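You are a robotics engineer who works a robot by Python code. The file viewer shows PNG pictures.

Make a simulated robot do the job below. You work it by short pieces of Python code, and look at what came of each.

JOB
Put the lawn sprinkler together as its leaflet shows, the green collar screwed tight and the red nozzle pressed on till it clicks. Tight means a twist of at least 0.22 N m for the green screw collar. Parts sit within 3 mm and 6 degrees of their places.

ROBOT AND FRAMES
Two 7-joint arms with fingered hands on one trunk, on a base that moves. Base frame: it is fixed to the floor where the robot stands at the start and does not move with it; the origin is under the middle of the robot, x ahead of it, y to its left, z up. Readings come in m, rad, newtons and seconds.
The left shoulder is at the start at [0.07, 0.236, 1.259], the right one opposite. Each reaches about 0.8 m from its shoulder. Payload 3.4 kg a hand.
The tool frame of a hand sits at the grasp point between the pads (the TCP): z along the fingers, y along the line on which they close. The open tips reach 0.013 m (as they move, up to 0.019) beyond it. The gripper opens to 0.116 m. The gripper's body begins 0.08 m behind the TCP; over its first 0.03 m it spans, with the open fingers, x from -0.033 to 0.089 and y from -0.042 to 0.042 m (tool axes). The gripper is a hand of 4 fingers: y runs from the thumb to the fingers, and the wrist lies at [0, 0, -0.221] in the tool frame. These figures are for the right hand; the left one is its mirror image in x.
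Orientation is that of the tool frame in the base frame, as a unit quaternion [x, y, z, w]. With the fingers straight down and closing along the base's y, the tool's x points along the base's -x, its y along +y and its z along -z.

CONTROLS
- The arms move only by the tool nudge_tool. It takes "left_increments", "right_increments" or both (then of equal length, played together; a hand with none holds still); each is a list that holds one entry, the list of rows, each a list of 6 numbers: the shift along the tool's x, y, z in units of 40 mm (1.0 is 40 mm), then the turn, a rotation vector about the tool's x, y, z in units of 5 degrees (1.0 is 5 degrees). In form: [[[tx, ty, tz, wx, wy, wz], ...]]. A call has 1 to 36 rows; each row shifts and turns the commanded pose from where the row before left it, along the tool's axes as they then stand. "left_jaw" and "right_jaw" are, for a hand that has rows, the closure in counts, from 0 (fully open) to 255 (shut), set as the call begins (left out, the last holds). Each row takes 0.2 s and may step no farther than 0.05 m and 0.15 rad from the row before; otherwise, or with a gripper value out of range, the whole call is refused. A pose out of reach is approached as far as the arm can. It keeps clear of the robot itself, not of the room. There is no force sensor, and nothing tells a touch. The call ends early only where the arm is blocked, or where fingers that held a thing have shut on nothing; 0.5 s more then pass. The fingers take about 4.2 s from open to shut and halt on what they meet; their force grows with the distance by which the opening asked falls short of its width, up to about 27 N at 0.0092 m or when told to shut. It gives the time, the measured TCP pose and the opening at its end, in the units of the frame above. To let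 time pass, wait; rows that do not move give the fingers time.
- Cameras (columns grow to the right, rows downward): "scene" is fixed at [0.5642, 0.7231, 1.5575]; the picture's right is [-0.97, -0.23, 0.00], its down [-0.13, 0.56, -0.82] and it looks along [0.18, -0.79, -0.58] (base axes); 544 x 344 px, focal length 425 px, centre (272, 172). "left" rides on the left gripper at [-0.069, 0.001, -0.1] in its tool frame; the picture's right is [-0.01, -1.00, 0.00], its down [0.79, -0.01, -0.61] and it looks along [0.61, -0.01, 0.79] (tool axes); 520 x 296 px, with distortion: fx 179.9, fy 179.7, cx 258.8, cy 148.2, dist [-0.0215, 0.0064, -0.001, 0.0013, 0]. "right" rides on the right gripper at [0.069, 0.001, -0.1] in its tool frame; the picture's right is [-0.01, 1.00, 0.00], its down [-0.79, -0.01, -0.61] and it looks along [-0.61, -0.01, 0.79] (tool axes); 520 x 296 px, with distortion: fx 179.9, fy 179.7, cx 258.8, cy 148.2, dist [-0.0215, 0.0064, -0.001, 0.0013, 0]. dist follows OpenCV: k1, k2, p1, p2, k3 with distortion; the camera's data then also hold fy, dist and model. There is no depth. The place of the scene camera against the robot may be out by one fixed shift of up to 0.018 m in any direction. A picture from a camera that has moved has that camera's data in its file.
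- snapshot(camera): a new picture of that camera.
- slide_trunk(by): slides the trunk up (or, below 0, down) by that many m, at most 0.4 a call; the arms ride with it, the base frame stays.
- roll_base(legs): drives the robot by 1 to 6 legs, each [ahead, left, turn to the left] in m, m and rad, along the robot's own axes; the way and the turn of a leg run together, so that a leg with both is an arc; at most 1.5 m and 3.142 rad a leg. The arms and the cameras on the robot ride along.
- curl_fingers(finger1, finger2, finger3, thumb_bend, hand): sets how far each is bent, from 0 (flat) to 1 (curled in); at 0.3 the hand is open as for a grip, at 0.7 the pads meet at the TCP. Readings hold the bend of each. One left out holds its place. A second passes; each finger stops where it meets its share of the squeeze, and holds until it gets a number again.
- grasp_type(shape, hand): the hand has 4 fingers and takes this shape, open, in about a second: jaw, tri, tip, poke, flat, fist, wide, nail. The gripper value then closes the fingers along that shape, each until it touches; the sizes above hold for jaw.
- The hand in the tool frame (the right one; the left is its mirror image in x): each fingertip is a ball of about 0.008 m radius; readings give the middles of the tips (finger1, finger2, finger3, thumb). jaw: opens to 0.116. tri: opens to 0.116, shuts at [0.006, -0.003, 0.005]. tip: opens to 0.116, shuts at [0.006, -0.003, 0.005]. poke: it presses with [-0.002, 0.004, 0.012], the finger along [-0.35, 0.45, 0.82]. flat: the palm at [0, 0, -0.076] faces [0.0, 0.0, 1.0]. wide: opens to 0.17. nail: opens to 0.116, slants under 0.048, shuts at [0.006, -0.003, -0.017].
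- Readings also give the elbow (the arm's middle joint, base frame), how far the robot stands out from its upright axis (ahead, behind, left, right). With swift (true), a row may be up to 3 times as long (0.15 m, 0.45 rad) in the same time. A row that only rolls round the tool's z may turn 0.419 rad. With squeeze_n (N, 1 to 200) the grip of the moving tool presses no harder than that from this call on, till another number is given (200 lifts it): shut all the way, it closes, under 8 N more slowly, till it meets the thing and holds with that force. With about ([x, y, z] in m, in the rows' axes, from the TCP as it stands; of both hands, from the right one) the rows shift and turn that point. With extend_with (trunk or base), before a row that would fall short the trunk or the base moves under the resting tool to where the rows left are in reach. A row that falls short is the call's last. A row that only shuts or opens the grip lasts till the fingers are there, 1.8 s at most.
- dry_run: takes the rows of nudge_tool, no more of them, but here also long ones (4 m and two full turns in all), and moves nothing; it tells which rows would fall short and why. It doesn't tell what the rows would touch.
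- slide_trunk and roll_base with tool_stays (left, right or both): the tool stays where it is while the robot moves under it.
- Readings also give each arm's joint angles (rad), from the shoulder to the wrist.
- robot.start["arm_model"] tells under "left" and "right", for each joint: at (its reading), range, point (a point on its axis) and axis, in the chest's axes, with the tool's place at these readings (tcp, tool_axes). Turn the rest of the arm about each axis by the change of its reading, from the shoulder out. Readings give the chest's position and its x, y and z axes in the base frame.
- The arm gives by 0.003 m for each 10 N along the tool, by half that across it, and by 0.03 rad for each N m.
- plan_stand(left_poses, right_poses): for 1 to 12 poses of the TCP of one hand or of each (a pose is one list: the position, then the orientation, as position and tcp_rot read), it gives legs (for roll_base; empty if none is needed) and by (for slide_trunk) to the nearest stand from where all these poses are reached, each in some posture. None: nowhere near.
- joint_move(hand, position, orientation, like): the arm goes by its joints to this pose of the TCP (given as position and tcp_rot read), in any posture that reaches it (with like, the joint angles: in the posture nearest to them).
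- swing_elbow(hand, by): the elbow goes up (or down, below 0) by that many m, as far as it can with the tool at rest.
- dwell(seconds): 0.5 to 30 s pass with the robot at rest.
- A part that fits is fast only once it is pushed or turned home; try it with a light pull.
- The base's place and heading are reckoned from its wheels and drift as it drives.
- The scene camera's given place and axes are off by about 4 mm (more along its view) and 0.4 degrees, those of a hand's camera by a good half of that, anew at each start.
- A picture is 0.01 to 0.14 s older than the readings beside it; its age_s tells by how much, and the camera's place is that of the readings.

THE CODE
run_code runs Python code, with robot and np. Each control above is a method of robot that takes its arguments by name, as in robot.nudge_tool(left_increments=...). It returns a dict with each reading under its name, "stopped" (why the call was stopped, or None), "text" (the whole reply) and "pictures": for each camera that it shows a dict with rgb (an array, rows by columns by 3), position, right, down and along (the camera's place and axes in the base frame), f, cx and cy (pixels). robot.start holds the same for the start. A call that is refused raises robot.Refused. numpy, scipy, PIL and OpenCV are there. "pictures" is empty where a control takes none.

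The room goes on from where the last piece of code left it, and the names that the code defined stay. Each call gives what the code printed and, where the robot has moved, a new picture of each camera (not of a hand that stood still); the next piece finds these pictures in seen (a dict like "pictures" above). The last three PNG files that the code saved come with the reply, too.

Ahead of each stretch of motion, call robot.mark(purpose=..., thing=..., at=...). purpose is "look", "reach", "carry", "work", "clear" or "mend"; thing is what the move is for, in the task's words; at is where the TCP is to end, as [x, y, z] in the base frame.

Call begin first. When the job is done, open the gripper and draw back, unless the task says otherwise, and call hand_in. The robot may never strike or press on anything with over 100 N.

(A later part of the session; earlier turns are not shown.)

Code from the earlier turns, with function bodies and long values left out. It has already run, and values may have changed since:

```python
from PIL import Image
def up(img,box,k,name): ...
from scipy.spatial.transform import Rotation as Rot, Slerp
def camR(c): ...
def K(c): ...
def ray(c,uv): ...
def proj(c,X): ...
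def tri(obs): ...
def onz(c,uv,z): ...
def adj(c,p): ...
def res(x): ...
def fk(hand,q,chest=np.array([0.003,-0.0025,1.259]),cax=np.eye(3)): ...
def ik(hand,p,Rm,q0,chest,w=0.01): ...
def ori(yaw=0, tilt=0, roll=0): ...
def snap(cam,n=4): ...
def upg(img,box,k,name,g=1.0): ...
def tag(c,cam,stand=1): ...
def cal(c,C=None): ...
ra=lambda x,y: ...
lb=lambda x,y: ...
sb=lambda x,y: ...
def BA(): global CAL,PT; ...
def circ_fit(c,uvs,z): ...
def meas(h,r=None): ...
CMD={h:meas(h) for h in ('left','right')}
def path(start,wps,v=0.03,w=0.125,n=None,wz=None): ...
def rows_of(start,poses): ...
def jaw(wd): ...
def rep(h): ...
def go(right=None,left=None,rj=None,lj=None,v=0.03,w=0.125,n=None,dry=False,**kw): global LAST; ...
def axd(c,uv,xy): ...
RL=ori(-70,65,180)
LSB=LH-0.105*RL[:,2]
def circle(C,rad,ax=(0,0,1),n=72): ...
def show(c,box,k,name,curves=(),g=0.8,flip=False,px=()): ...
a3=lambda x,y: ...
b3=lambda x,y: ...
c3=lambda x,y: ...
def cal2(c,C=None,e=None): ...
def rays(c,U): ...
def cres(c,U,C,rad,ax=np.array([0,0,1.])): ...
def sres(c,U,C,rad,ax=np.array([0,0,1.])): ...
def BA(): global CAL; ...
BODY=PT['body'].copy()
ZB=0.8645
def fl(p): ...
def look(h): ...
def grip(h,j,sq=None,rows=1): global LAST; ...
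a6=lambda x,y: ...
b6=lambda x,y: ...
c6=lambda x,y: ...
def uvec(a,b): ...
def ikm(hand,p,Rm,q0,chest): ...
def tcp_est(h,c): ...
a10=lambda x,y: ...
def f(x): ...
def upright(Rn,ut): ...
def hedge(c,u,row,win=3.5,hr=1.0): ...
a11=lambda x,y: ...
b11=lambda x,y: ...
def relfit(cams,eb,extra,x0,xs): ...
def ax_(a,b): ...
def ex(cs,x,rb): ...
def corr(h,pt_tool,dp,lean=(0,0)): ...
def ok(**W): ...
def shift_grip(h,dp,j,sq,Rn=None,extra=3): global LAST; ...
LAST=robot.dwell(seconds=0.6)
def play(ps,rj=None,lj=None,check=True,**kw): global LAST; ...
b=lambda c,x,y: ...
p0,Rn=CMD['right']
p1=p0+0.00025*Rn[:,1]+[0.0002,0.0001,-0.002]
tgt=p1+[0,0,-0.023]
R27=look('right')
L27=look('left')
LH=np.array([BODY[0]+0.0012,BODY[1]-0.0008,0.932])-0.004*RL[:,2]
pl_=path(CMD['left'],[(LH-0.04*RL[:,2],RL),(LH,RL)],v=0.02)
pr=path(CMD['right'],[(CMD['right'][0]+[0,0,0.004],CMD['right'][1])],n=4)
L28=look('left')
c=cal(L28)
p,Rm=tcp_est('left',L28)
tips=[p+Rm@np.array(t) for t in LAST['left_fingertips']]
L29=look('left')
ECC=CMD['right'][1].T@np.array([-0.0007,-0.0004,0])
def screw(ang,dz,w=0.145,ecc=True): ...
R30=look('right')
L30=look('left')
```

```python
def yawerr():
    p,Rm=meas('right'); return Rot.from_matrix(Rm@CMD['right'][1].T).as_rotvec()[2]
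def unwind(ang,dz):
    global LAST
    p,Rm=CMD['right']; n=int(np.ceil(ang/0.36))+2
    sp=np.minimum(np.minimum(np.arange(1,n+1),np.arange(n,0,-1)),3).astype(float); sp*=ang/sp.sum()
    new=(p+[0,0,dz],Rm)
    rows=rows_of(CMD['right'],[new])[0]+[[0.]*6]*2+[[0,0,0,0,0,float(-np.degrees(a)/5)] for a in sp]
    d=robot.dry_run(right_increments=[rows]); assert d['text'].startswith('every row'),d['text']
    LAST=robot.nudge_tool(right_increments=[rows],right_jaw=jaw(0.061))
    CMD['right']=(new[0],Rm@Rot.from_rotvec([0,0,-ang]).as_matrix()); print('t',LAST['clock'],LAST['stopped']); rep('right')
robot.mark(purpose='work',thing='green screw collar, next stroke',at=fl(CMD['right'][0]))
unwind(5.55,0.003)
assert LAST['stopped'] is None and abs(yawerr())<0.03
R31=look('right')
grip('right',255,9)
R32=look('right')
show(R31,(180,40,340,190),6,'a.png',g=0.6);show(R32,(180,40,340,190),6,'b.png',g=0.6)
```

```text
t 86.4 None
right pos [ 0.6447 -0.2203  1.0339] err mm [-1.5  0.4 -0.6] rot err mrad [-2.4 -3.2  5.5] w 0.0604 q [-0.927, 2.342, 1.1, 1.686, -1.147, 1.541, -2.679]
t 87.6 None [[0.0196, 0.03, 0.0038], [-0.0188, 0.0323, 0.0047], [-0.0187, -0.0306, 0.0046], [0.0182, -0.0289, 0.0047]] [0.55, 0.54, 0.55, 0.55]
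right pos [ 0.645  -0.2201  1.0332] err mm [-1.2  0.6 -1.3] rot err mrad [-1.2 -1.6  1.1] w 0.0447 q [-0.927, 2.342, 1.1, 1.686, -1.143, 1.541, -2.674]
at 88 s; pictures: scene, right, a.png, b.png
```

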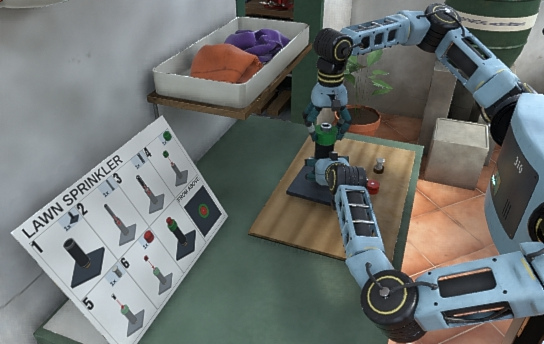

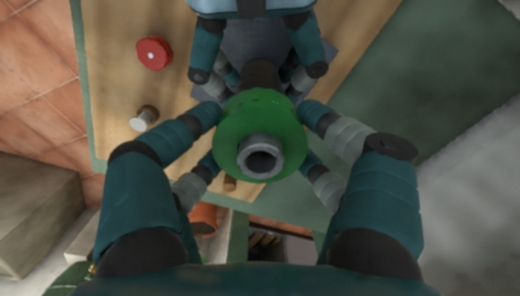

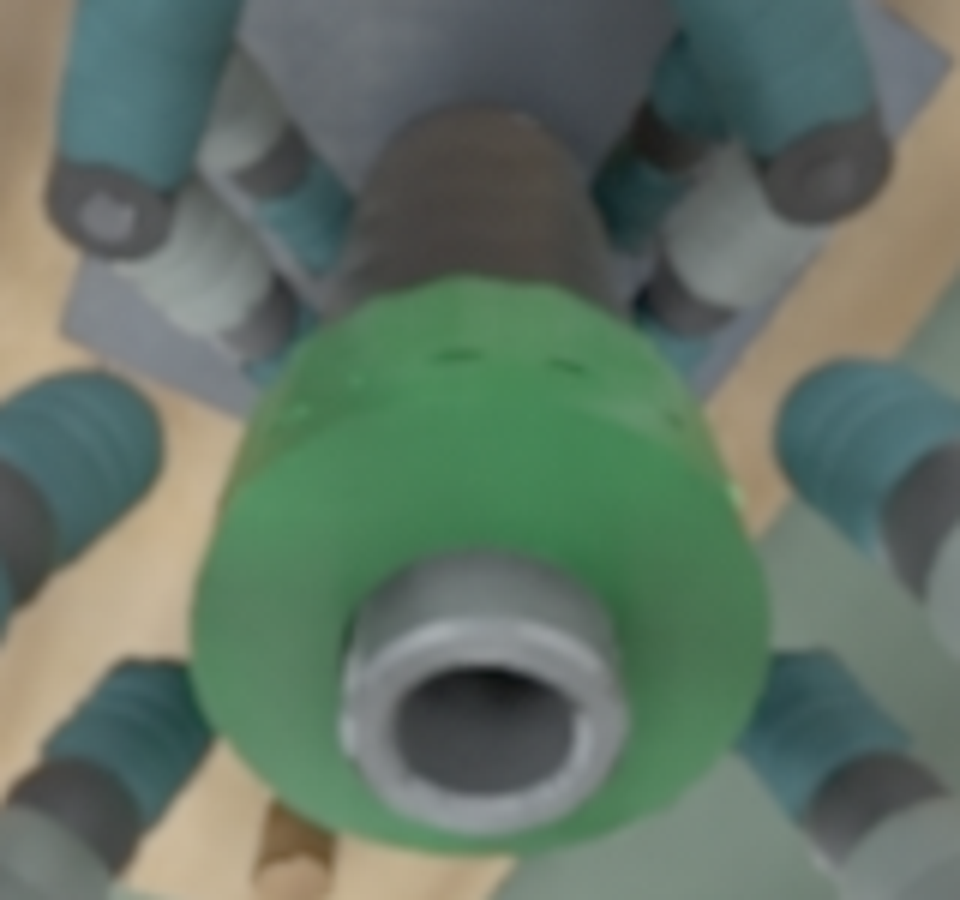

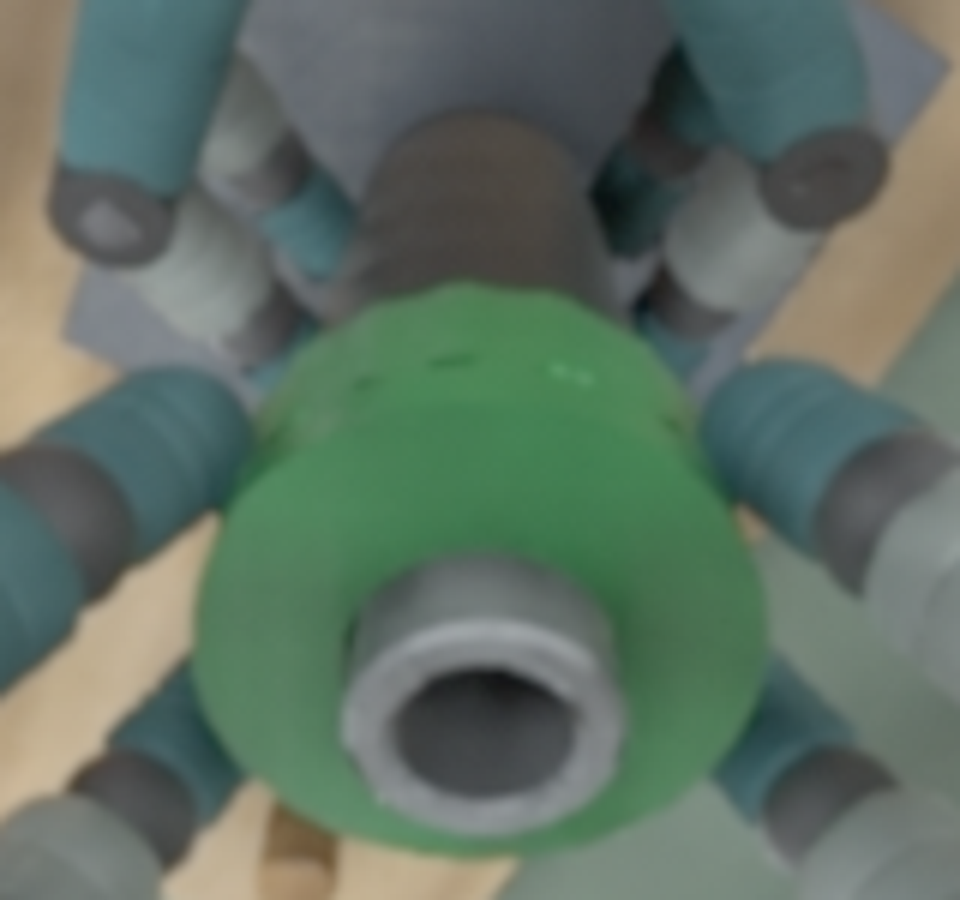

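```python
robot.mark(purpose='work',thing='green screw collar, screwing tight',at=fl(CMD['right'][0]+[0,0,-.004]))
RSEQ=[R32]
for i in range(3):
    play({'right':screw(1.85,-0.0013)}); RSEQ.append(look('right')); print(LAST['right_fingertips'])
    if LAST['stopped'] or yawerr()>0.0115: break
def strip(cs,box,k,name,g=0.6,flip=False):
    ims=[]
    for c in cs: show(c,box,k,'/tmp/t.png',g=g,flip=flip); ims.append(np.array(Image.open('/tmp/t.png')))
    Image.fromarray(np.hstack(ims)).save(name)
strip(RSEQ,(205,70,315,190),4,'a.png'); rep('left')
```

```text
rows 15 t 91.0 stopped None
right pos [ 0.6472 -0.2214  1.0339] err mm [-0.2 -0.2  0.7] rot err mrad [-2.  -2.   2.9] w 0.0446 q [-0.792, 2.409, 0.904, 1.681, -1.033, 1.44, -0.88]
[[0.0196, 0.03, 0.0038], [-0.0183, 0.03, 0.0048], [-0.0187, -0.0306, 0.0046], [0.019, -0.0285, 0.0034]]
rows 15 t 94.6 stopped None
right pos [ 0.6472 -0.2214  1.0322] err mm [0.7 0.8 0.3] rot err mrad [-0.9  4.4  4.8] w 0.0446 q [-0.75, 2.433, 0.84, 1.682, -0.993, 1.408, 0.944]
[[0.019, 0.029, 0.0037], [-0.0191, 0.0315, 0.0038], [-0.019, -0.0306, 0.0054], [0.019, -0.0285, 0.0034]]
rows 15 t 98.3 stopped None
right pos [ 0.6442 -0.2205  1.032 ] err mm [-1.6  0.6  1.4] rot err mrad [-1.9  0.5  1. ] w 0.0446 q [-0.705, 2.466, 0.775, 1.689, -0.949, 1.37, 2.782]
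[[0.0187, 0.03, 0.0038], [-0.0191, 0.0315, 0.0038], [-0.0191, -0.0302, 0.0033], [0.019, -0.0285, 0.0034]]
left pos [ 0.6442 -0.2172  0.9345] err mm [0.6 0.1 0.8] rot err mrad [10.3  0.   2.7] w 0.0412 q [1.021, 0.168, -1.309, 1.583, -2.257, 0.592, 1.717]
at 98 s; pictures: scene, right, t.png, a.png
```

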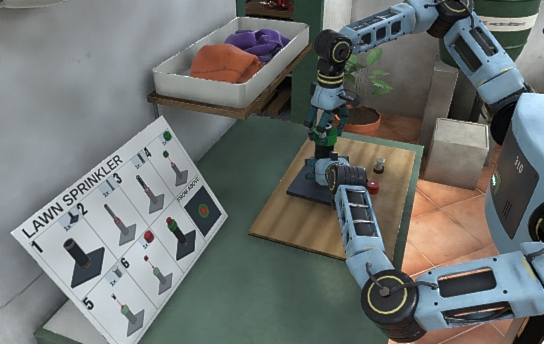

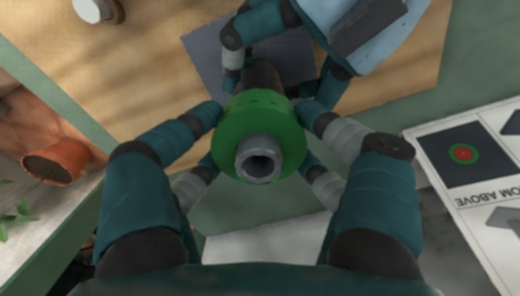

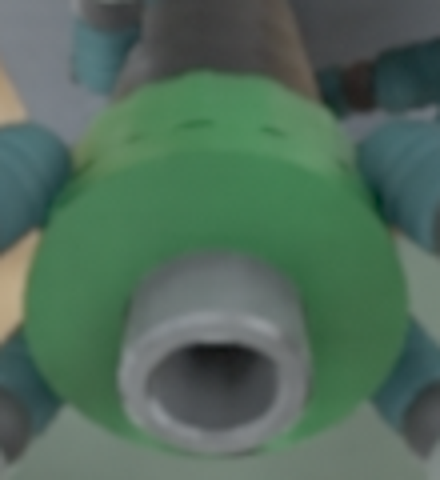

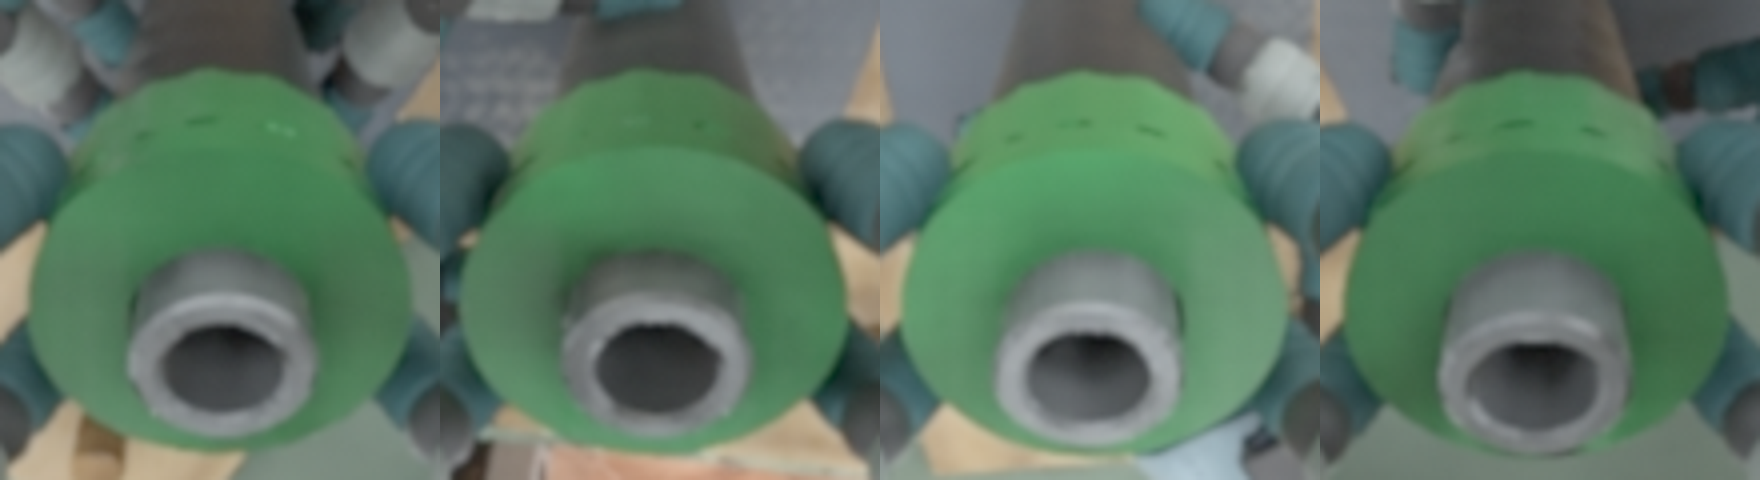

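```python
def strip(cs,box,k,name,g=0.6,flip=False):
    ims=[]
    for c in cs:
        im=Image.fromarray((255*(np.clip(c['rgb'],0,255)/255.)**g).astype(np.uint8)).crop(box); im=im.resize((im.width*k,im.height*k),Image.BICUBIC)
        ims.append(np.array(im.rotate(180) if flip else im))
    Image.fromarray(np.hstack(ims)).save(name)
robot.mark(purpose='work',thing='green screw collar, screwing tight',at=fl(CMD['right'][0]+[0,0,-.002]))
unwind(5.2,0.001)
assert LAST['stopped'] is None and abs(yawerr())<0.03
grip('right',255,9)
RSEQ=[look('right')]
for a in (2.6,0.7,0.7):
    play({'right':screw(a,-0.00064*a)}); RSEQ.append(look('right')); print(LAST['right_fingertips'])
    if LAST['stopped'] or yawerr()>0.009: break
strip(RSEQ,(205,70,315,190),4,'a.png'); rep('left')
```

```text
t 103.5 None
right pos [ 0.6446 -0.2205  1.0313] err mm [-1.2  0.6 -0.3] rot err mrad [1.4 1.4 7.8] w 0.0608 q [-0.922, 2.344, 1.08, 1.686, -1.136, 1.527, -2.337]
t 105.2 None [[0.0193, 0.0312, 0.0051], [-0.0188, 0.0292, 0.0049], [-0.0187, -0.0296, 0.0046], [0.019, -0.0289, 0.0038]] [0.54, 0.55, 0.55, 0.55]
right pos [ 0.6449 -0.2205  1.0313] err mm [-0.9  0.6 -0.3] rot err mrad [1.4 1.4 2.1] w 0.0439 q [-0.922, 2.344, 1.08, 1.684, -1.136, 1.527, -2.334]
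rows 20 t 109.8 stopped None
right pos [ 0.6462 -0.2208  1.0304] err mm [-0.3  1.7  0.5] rot err mrad [ 3.4 -2.   0.4] w 0.0443 q [-0.742, 2.435, 0.827, 1.688, -0.986, 1.395, 0.195]
[[0.0184, 0.0302, 0.0049], [-0.0185, 0.0289, 0.0051], [-0.0187, -0.0296, 0.0046], [0.0185, -0.0302, 0.0041]]
rows 7 t 111.9 stopped None
right pos [ 0.6462 -0.2208  1.03  ] err mm [0.3 1.9 0.5] rot err mrad [ 2.5 -3.1  0.4] w 0.0444 q [-0.738, 2.435, 0.822, 1.693, -0.986, 1.389, 0.899]
[[0.0188, 0.0301, 0.0042], [-0.0185, 0.0289, 0.0051], [-0.0187, -0.0296, 0.0046], [0.0184, -0.0303, 0.004]]
rows 7 t 113.9 stopped None
right pos [ 0.6459 -0.221   1.0286] err mm [ 0.5  1.5 -0.4] rot err mrad [ 3.2 -3.1  3.8] w 0.0442 q [-0.731, 2.436, 0.812, 1.696, -0.981, 1.382, 1.595]
[[0.0186, 0.0302, 0.0055], [-0.0187, 0.0291, 0.0043], [-0.0187, -0.0296, 0.0046], [0.0186, -0.0291, 0.0039]]
left pos [ 0.6442 -0.2171  0.9344] err mm [0.6 0.2 0.7] rot err mrad [8.1 0.7 7.1] w 0.0413 q [1.019, 0.168, -1.307, 1.587, -2.26, 0.595, 1.723]
at 114 s; pictures: scene, right, a.png
```

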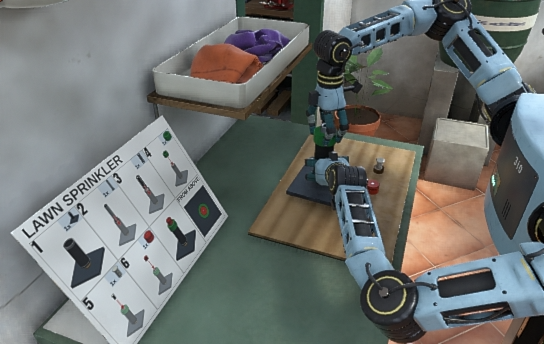

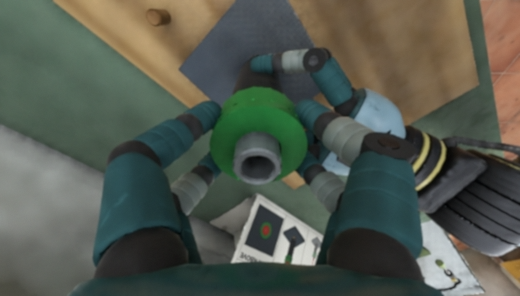

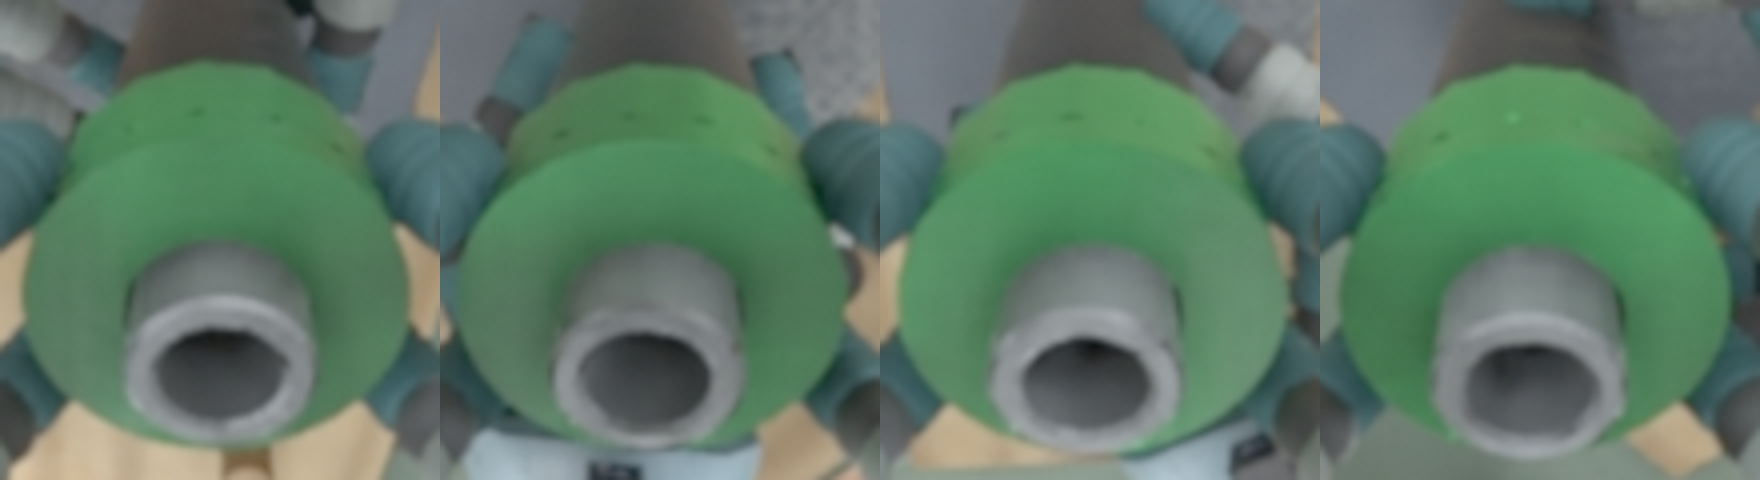

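```python
RSEQ=RSEQ[-1:]
for a in (0.65,0.65):
    play({'right':screw(a,-0.0005*a)}); RSEQ.append(look('right')); print(LAST['right_fingertips'])
    if LAST['stopped'] or yawerr()>0.009: break
strip(RSEQ,(205,70,315,190),5,'a.png'); rep('left')
L33=look('left'); strip([L29,L33],(200,20,320,270),4,'b.png',flip=True)
```

```text
rows 7 t 116.0 stopped None
right pos [ 0.6461 -0.2211  1.0281] err mm [ 0.9  0.9 -0.6] rot err mrad [ 0.  -2.   1.3] w 0.0439 q [-0.717, 2.45, 0.791, 1.695, -0.965, 1.374, 2.238]
[[0.0188, 0.0309, 0.0049], [-0.0189, 0.0296, 0.0039], [-0.0197, -0.0285, 0.0042], [0.0186, -0.0291, 0.0039]]
rows 7 t 118.0 stopped None
right pos [ 0.6457 -0.221   1.0277] err mm [ 0.5  0.5 -0.7] rot err mrad [ 2.6 -5.  -3.4] w 0.0439 q [-0.7, 2.463, 0.764, 1.698, -0.949, 1.354, 2.883]
[[0.0188, 0.0309, 0.0049], [-0.0189, 0.0296, 0.0039], [-0.0197, -0.0285, 0.0042], [0.0186, -0.0291, 0.0039]]
left pos [ 0.6442 -0.2172  0.9344] err mm [0.6 0.1 0.7] rot err mrad [8.1 0.7 7.1] w 0.0413 q [1.019, 0.169, -1.307, 1.587, -2.258, 0.595, 1.721]
at 118 s; pictures: scene, right, a.png, b.png
```

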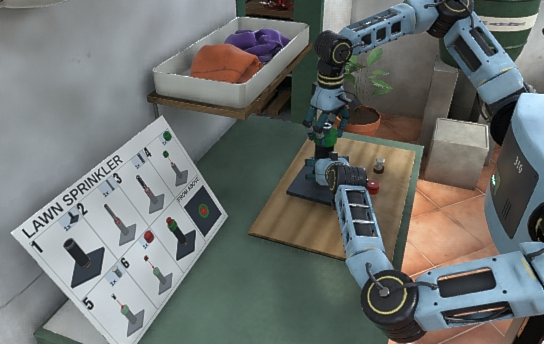

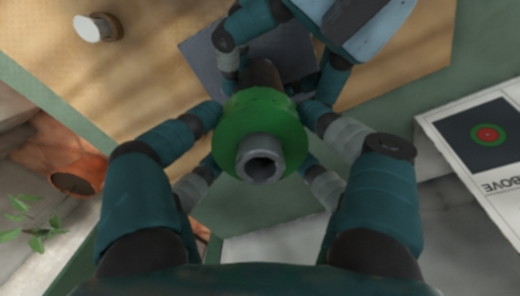

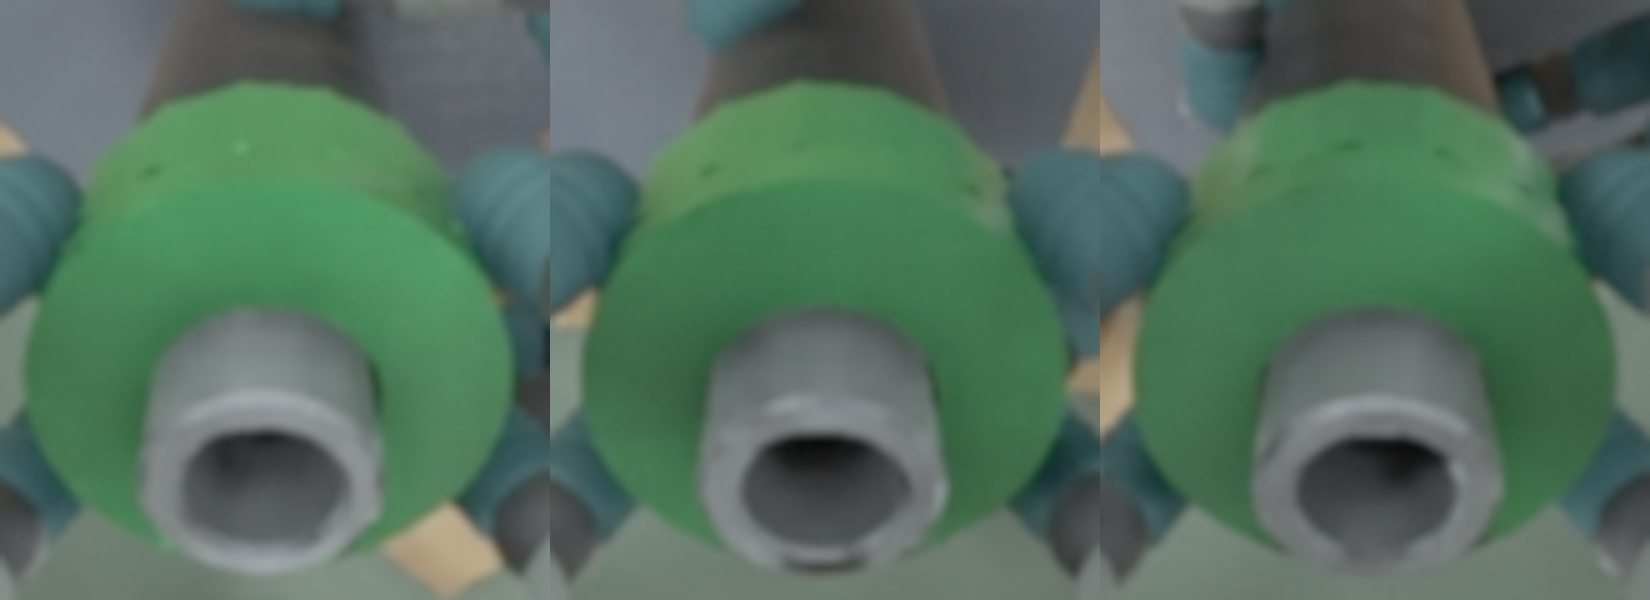

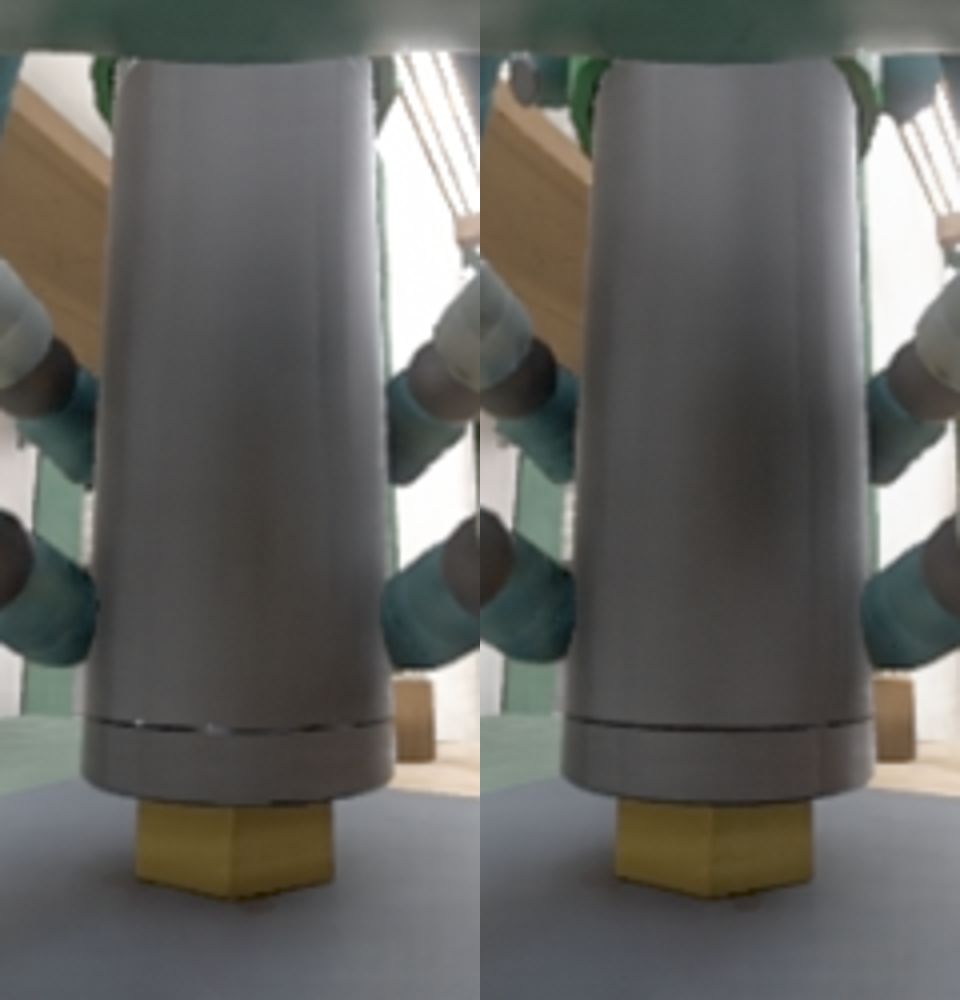

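```python
robot.mark(purpose='work',thing='green screw collar, screwing tight',at=fl(CMD['right'][0]+[0,0,-.002]))
unwind(4.9,0.0003)
assert LAST['stopped'] is None and abs(yawerr())<0.03
grip('right',255,9); y0=yawerr()
RSEQ=[look('right')]
play({'right':screw(1.3,-0.0007)}); RSEQ.append(look('right')); print(LAST['right_fingertips'])
strip(RSEQ,(205,70,315,190),6,'a.png'); rep('left')
```

```text
t 123.1 None
right pos [ 0.6447 -0.221   1.0281] err mm [-0.5  0.5 -0.6] rot err mrad [ 4.5  0.5 -1.9] w 0.0601 q [-0.918, 2.34, 1.072, 1.696, -1.14, 1.515, -1.925]
t 124.3 None [[0.0191, 0.0317, 0.0052], [-0.0193, 0.0306, 0.0045], [-0.0185, -0.028, 0.0043], [0.0194, -0.0285, 0.0054]] [0.54, 0.54, 0.56, 0.55]
right pos [ 0.6449 -0.2212  1.0284] err mm [-0.3  0.3 -0.3] rot err mrad [ 1.5 -6.1 -0.2] w 0.043 q [-0.918, 2.339, 1.072, 1.7, -1.141, 1.513, -1.925]
rows 11 t 126.9 stopped None
right pos [ 0.6451 -0.2204  1.0276] err mm [-0.7  1.9 -0.4] rot err mrad [ 3.8 -2.3  0.7] w 0.0438 q [-0.794, 2.402, 0.897, 1.695, -1.038, 1.426, -0.674]
[[0.0187, 0.0305, 0.0054], [-0.019, 0.0296, 0.004], [-0.0192, -0.0282, 0.0043], [0.0196, -0.0303, 0.0045]]
left pos [ 0.6442 -0.2172  0.9346] err mm [0.6 0.1 0.9] rot err mrad [ 8.4 -0.8  4.7] w 0.0413 q [1.021, 0.168, -1.307, 1.585, -2.257, 0.595, 1.719]
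at 127 s; pictures: scene, right, a.png
```

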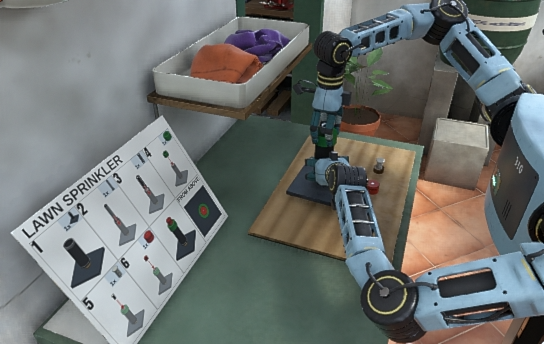

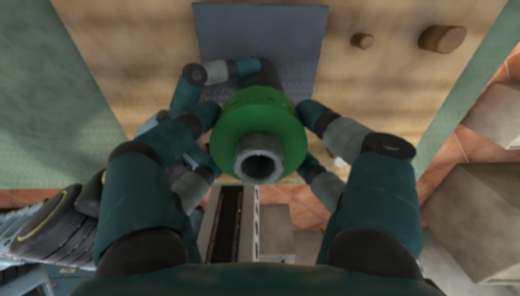

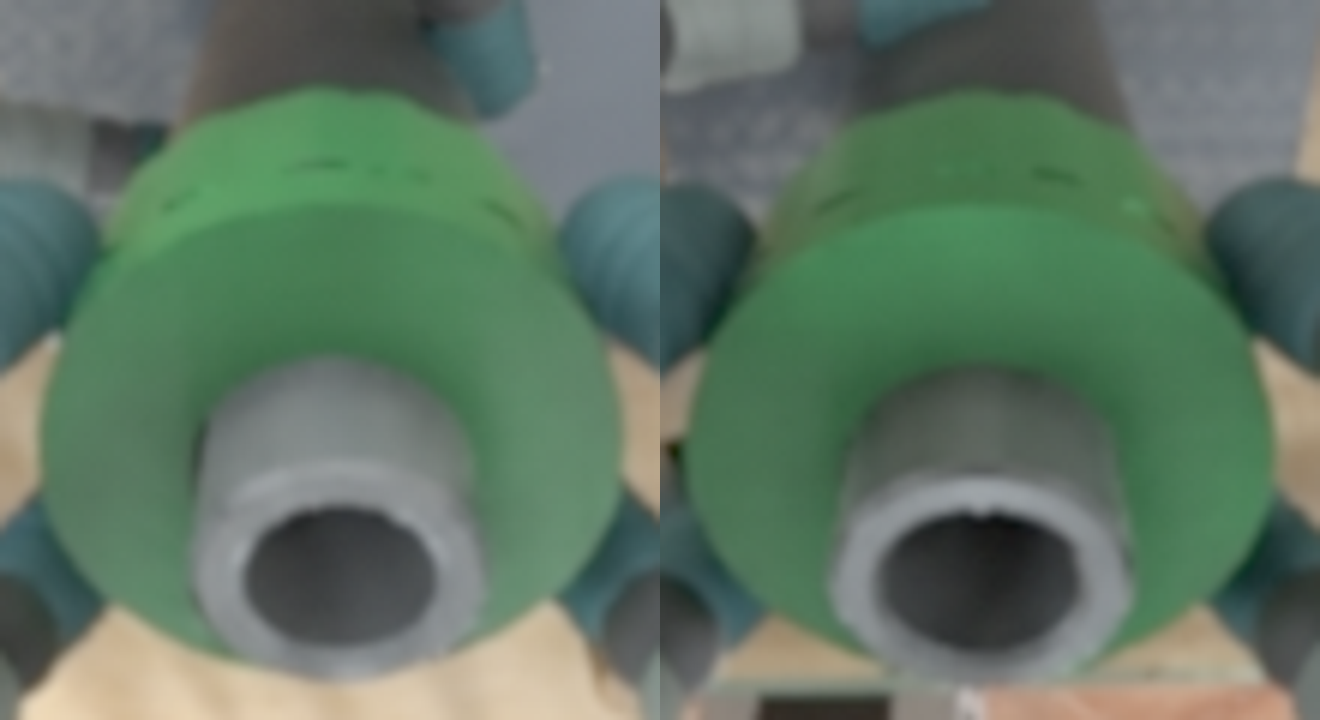

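```python
RSEQ=RSEQ[-1:]
for a in (1.45,1.45):
    play({'right':screw(a,-0.0006*a)}); RSEQ.append(look('right')); print(LAST['right_fingertips'])
    if LAST['stopped'] or yawerr()>0.006: break
strip(RSEQ,(205,70,315,190),5,'a.png'); rep('left')
```

```text
rows 12 t 129.8 stopped None
right pos [ 0.6461 -0.2205  1.0273] err mm [1.  2.6 0.2] rot err mrad [ 2.8 -2.9 -3.6] w 0.0444 q [-0.745, 2.429, 0.826, 1.703, -0.997, 1.382, 0.759]
[[0.0192, 0.0298, 0.0039], [-0.0191, 0.029, 0.0044], [-0.0185, -0.0286, 0.0052], [0.0196, -0.0303, 0.0045]]
rows 12 t 132.7 stopped None
right pos [ 0.6462 -0.2218  1.025 ] err mm [ 2.   0.7 -1.2] rot err mrad [ 4.1 -1.9 -2.6] w 0.0436 q [-0.745, 2.429, 0.82, 1.702, -0.995, 1.381, 2.208]
[[0.0185, 0.0297, 0.0049], [-0.0194, 0.0307, 0.0051], [-0.0187, -0.028, 0.0051], [0.0186, -0.0286, 0.0038]]
left pos [ 0.6442 -0.2173  0.9345] err mm [0.6 0.  0.8] rot err mrad [ 8.4 -0.8  4.7] w 0.0413 q [1.018, 0.169, -1.309, 1.59, -2.264, 0.593, 1.723]
at 133 s; pictures: scene, right, a.png
```

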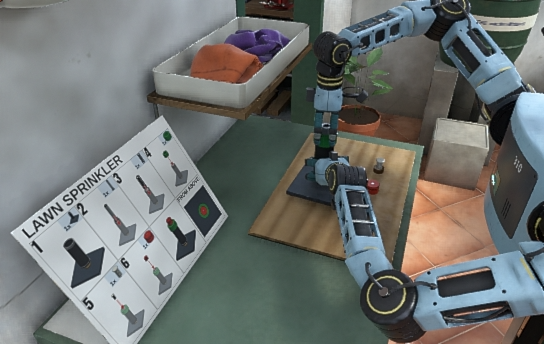

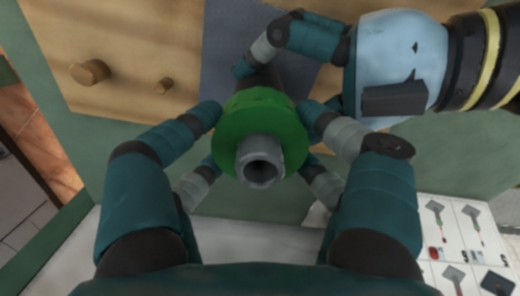

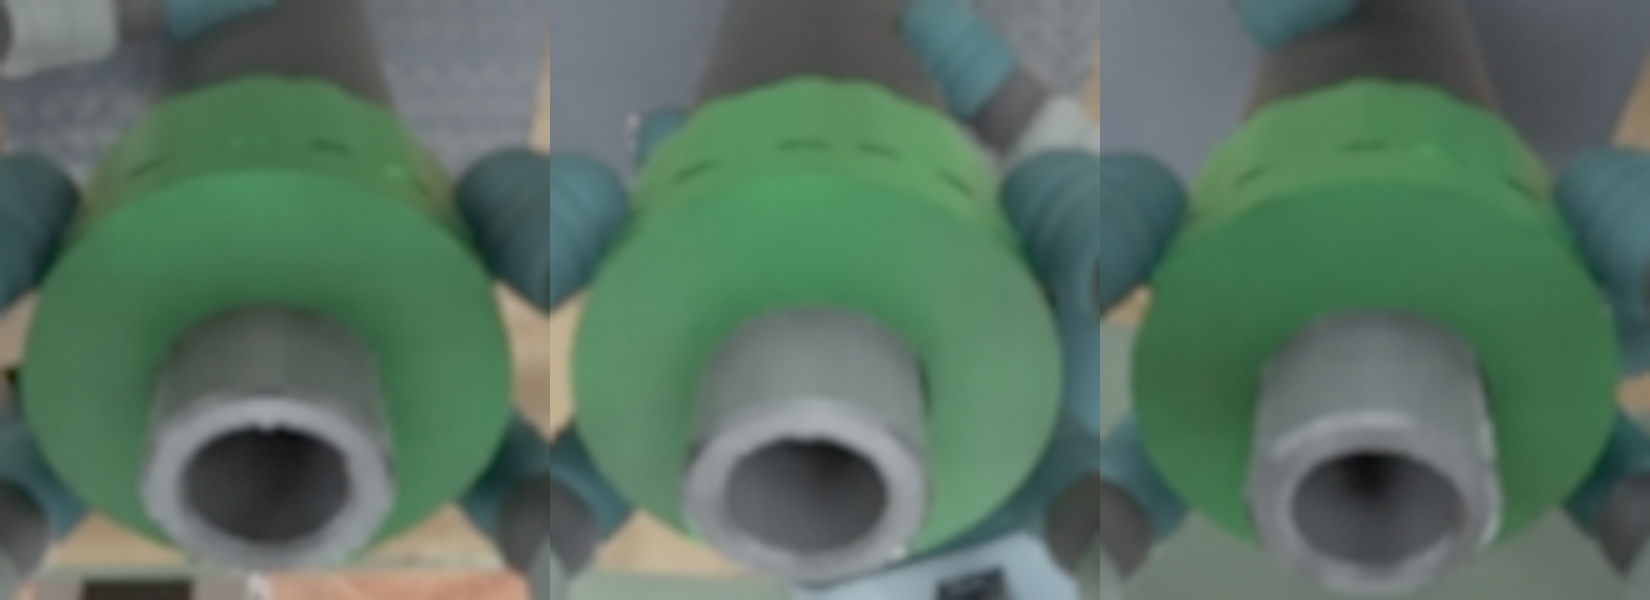

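```python
RSEQ=RSEQ[-1:]
play({'right':screw(0.68,-0.0004)}); RSEQ.append(look('right')); print(LAST['right_fingertips'])
strip(RSEQ,(205,70,315,195),6,'a.png'); rep('left')
```

```text
rows 7 t 134.8 stopped None
right pos [ 0.6456 -0.2227  1.0258] err mm [ 1.3 -0.7 -0. ] rot err mrad [ 3.2 -3.1 29.1] w 0.0436 q [-0.691, 2.471, 0.742, 1.702, -0.937, 1.339, 2.824]
[[0.0194, 0.0313, 0.0045], [-0.0195, 0.0316, 0.0045], [-0.0187, -0.0277, 0.0056], [0.0186, -0.0286, 0.0038]]
left pos [ 0.6441 -0.2172  0.9344] err mm [0.5 0.1 0.7] rot err mrad [9.4 0.6 4.1] w 0.0413 q [1.019, 0.169, -1.307, 1.588, -2.26, 0.595, 1.721]
at 135 s; pictures: scene, right, a.png
```

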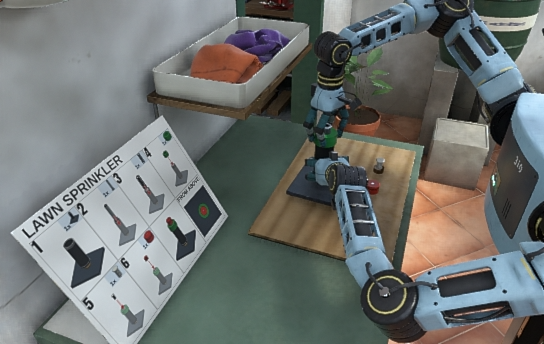

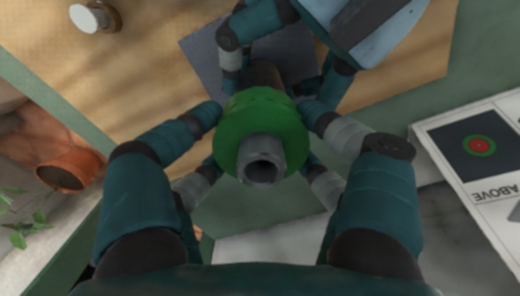

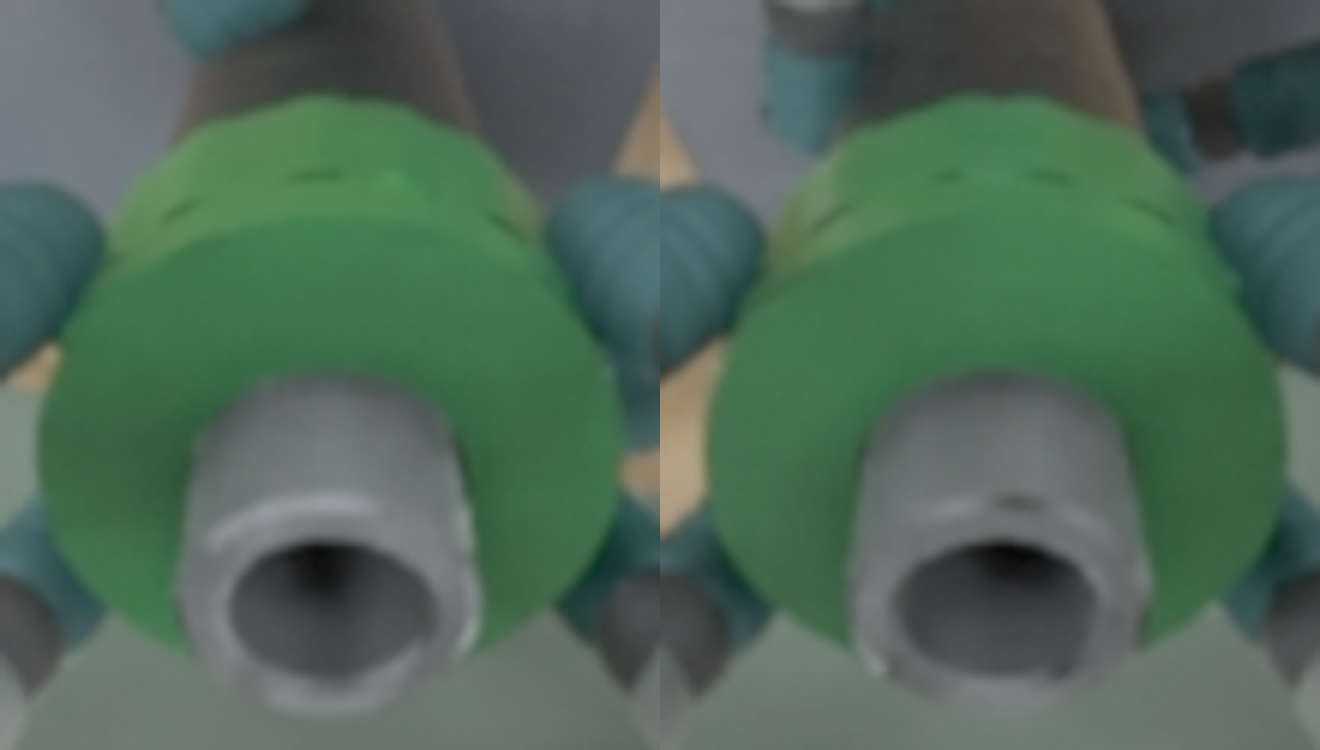

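```python
FIL=PT['fil'].copy(); RF=ori(45,20); PR=np.array([0.019,0,0.0035])
p0,R0_=CMD['right']; Rrel=R0_@Rot.from_rotvec([0,0,-0.03]).as_matrix()
tgt=np.array([FIL[0],FIL[1],0.925])-RF@PR
pr=[(p0,Rrel)]*3+path((p0,Rrel),[(p0+[0,0,0.05],ori(-25,0)),((0.585,-0.275,1.06),ori(10,8)),(tgt+[0.004,0.003,0.04],ori(42,19)),(tgt,RF)],v=0.025)
LSB2=LSB+[0.001,0,0]
pl_=[CMD['left']]*3+path(CMD['left'],[(LSB2,RL)],v=0.018)
robot.mark(purpose='reach',thing='white filter',at=fl(tgt))
play({'right':pr,'left':pl_},rj=jaw(0.060),lj=jaw(0.075))
R34=look('right');L34=look('left')
show(L34,(100,0,320,200),6,'b.png',flip=True)
c=cal(R34); p,Rm=tcp_est('right',R34); print(p+Rm@PR); tips=[p+Rm@np.array(t) for t in LAST['right_fingertips']]
show(c,(180,20,340,180),7,'a.png',[circle(FIL,.0125),circle([FIL[0],FIL[1],ZB],.014)]+[circle(t,.008,t-c['position']) for t in tips])
```

```text
rows 19 t 139.2 stopped None
right pos [ 0.5026 -0.3197  0.9342] err mm [-1.6  1.6 -0.6] rot err mrad [ 0.2  3.2 -1.3] w 0.0608 q [-0.499, 1.03, 0.714, 2.428, -1.693, 1.676, 1.307]
left pos [ 0.6123 -0.1297  0.9953] err mm [ 0.5 -0.8  0.9] rot err mrad [ 5.2 -0.6  5.8] w 0.0749 q [1.044, 0.494, -1.203, 2.004, -2.171, 0.723, 1.791]
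[ 0.4902 -0.3316  0.9242]
at 139 s; pictures: scene, right, left, b.png, a.png
```

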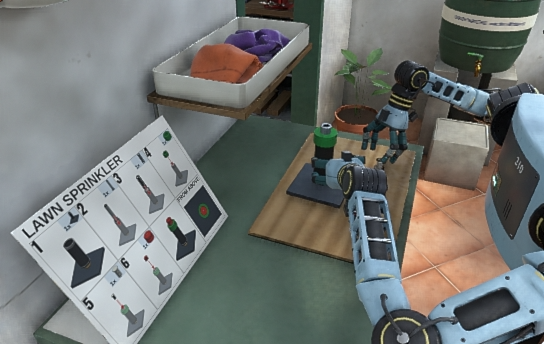

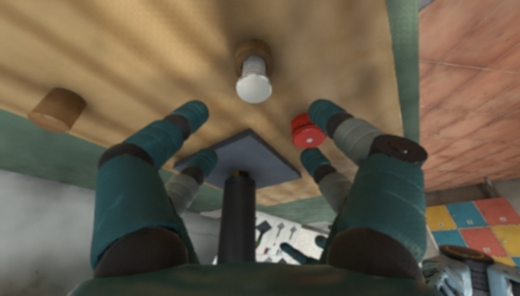

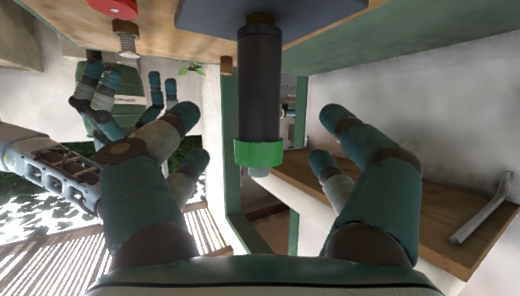

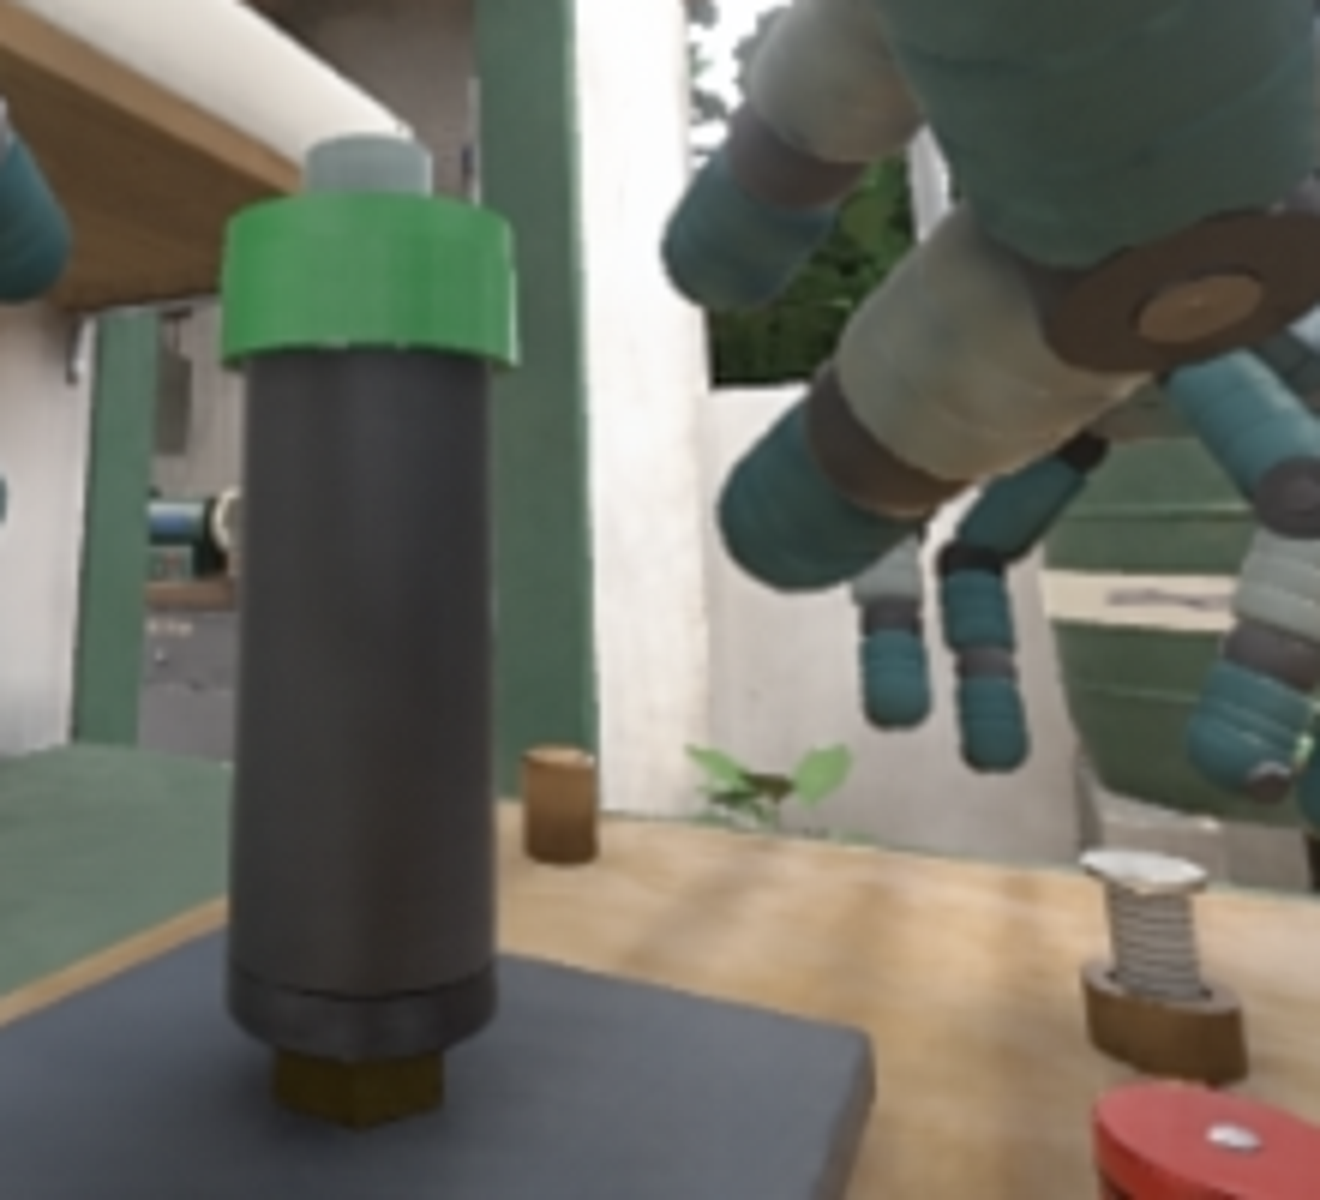

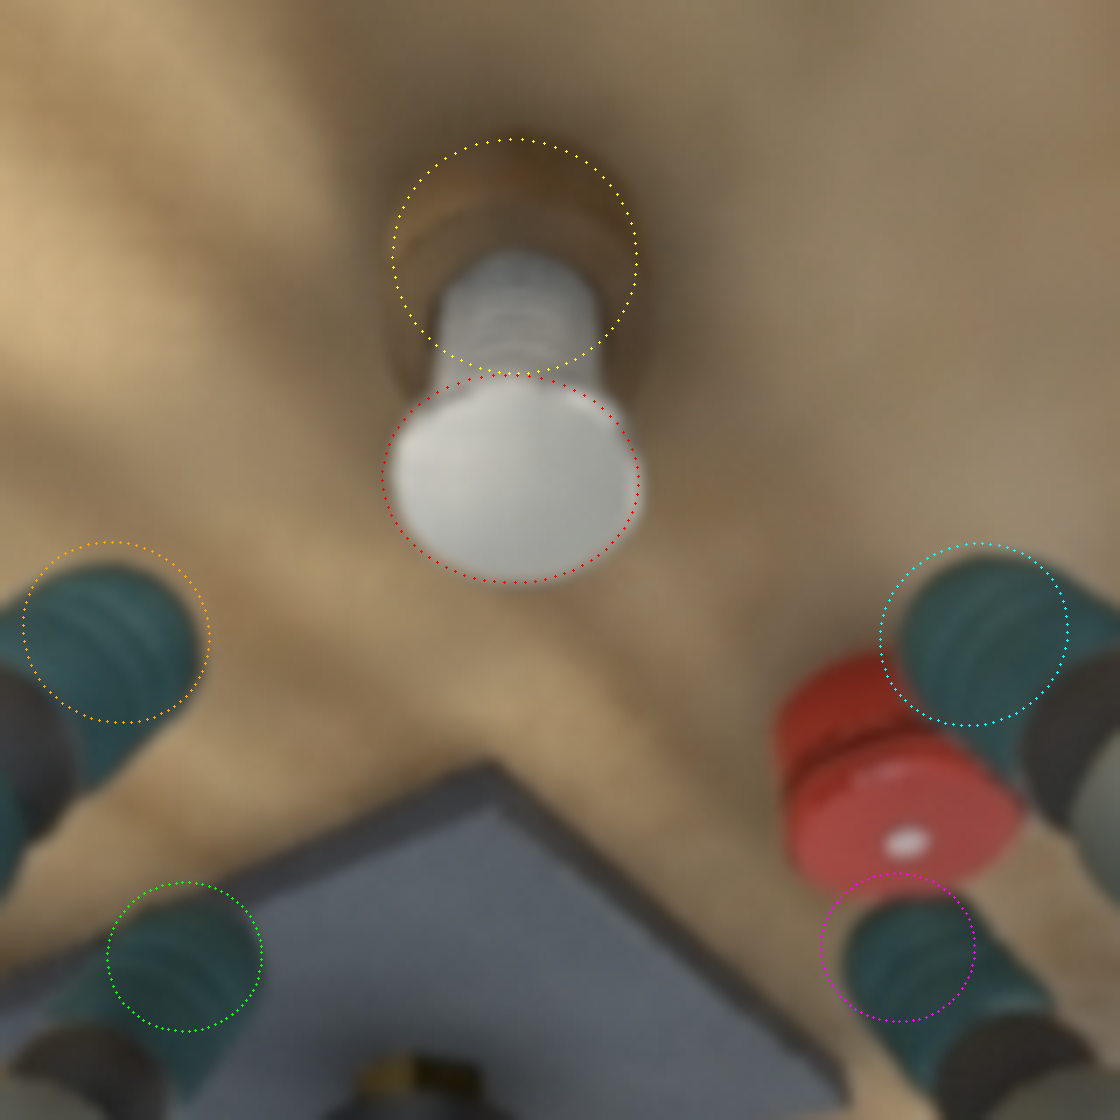

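```python
c=cal(L28)
show(c,(20,30,110,110),10,'c.png',[circle([FIL[0],FIL[1],z],r_,n=30) for z,r_ in ((.903,.0125),(.900,.0125),(.879,.014),(ZB,.014),(.89,.008))],flip=True,g=0.6)
p0=CMD['right'][0]; tgt=p0+[0.0025,-0.0023,-0.0325]
robot.mark(purpose='reach',thing='white filter',at=fl(tgt))
play({'right':path(CMD['right'],[(tgt,RF)],n=6)},rj=jaw(0.034))
R35=look('right');L35=look('left')
c=cal(R35); p,Rm=tcp_est('right',R35); print(p+Rm@PR); tips=[p+Rm@np.array(t) for t in LAST['right_fingertips']]
show(cal(L35),(70,0,190,100),9,'b.png',[circle(FIL,.0125)]+[circle(t,.007,t-L35['position']) for t in tips],flip=True)
show(c,(190,50,330,190),7,'a.png',[circle(FIL,.0125),circle([FIL[0],FIL[1],.8915],.008)]+[circle(t,.007,t-c['position']) for t in tips])
```

```text
rows 6 t 140.8 stopped None
right pos [ 0.5063 -0.323   0.9017] err mm [-0.4  0.6 -0.6] rot err mrad [ 0.4  3.6 -3.9] w 0.0338 q [-0.55, 0.991, 0.648, 2.409, -1.787, 1.604, 1.253]
[ 0.4944 -0.334   0.8919]
at 141 s; pictures: scene, right, c.png, b.png, a.png
```

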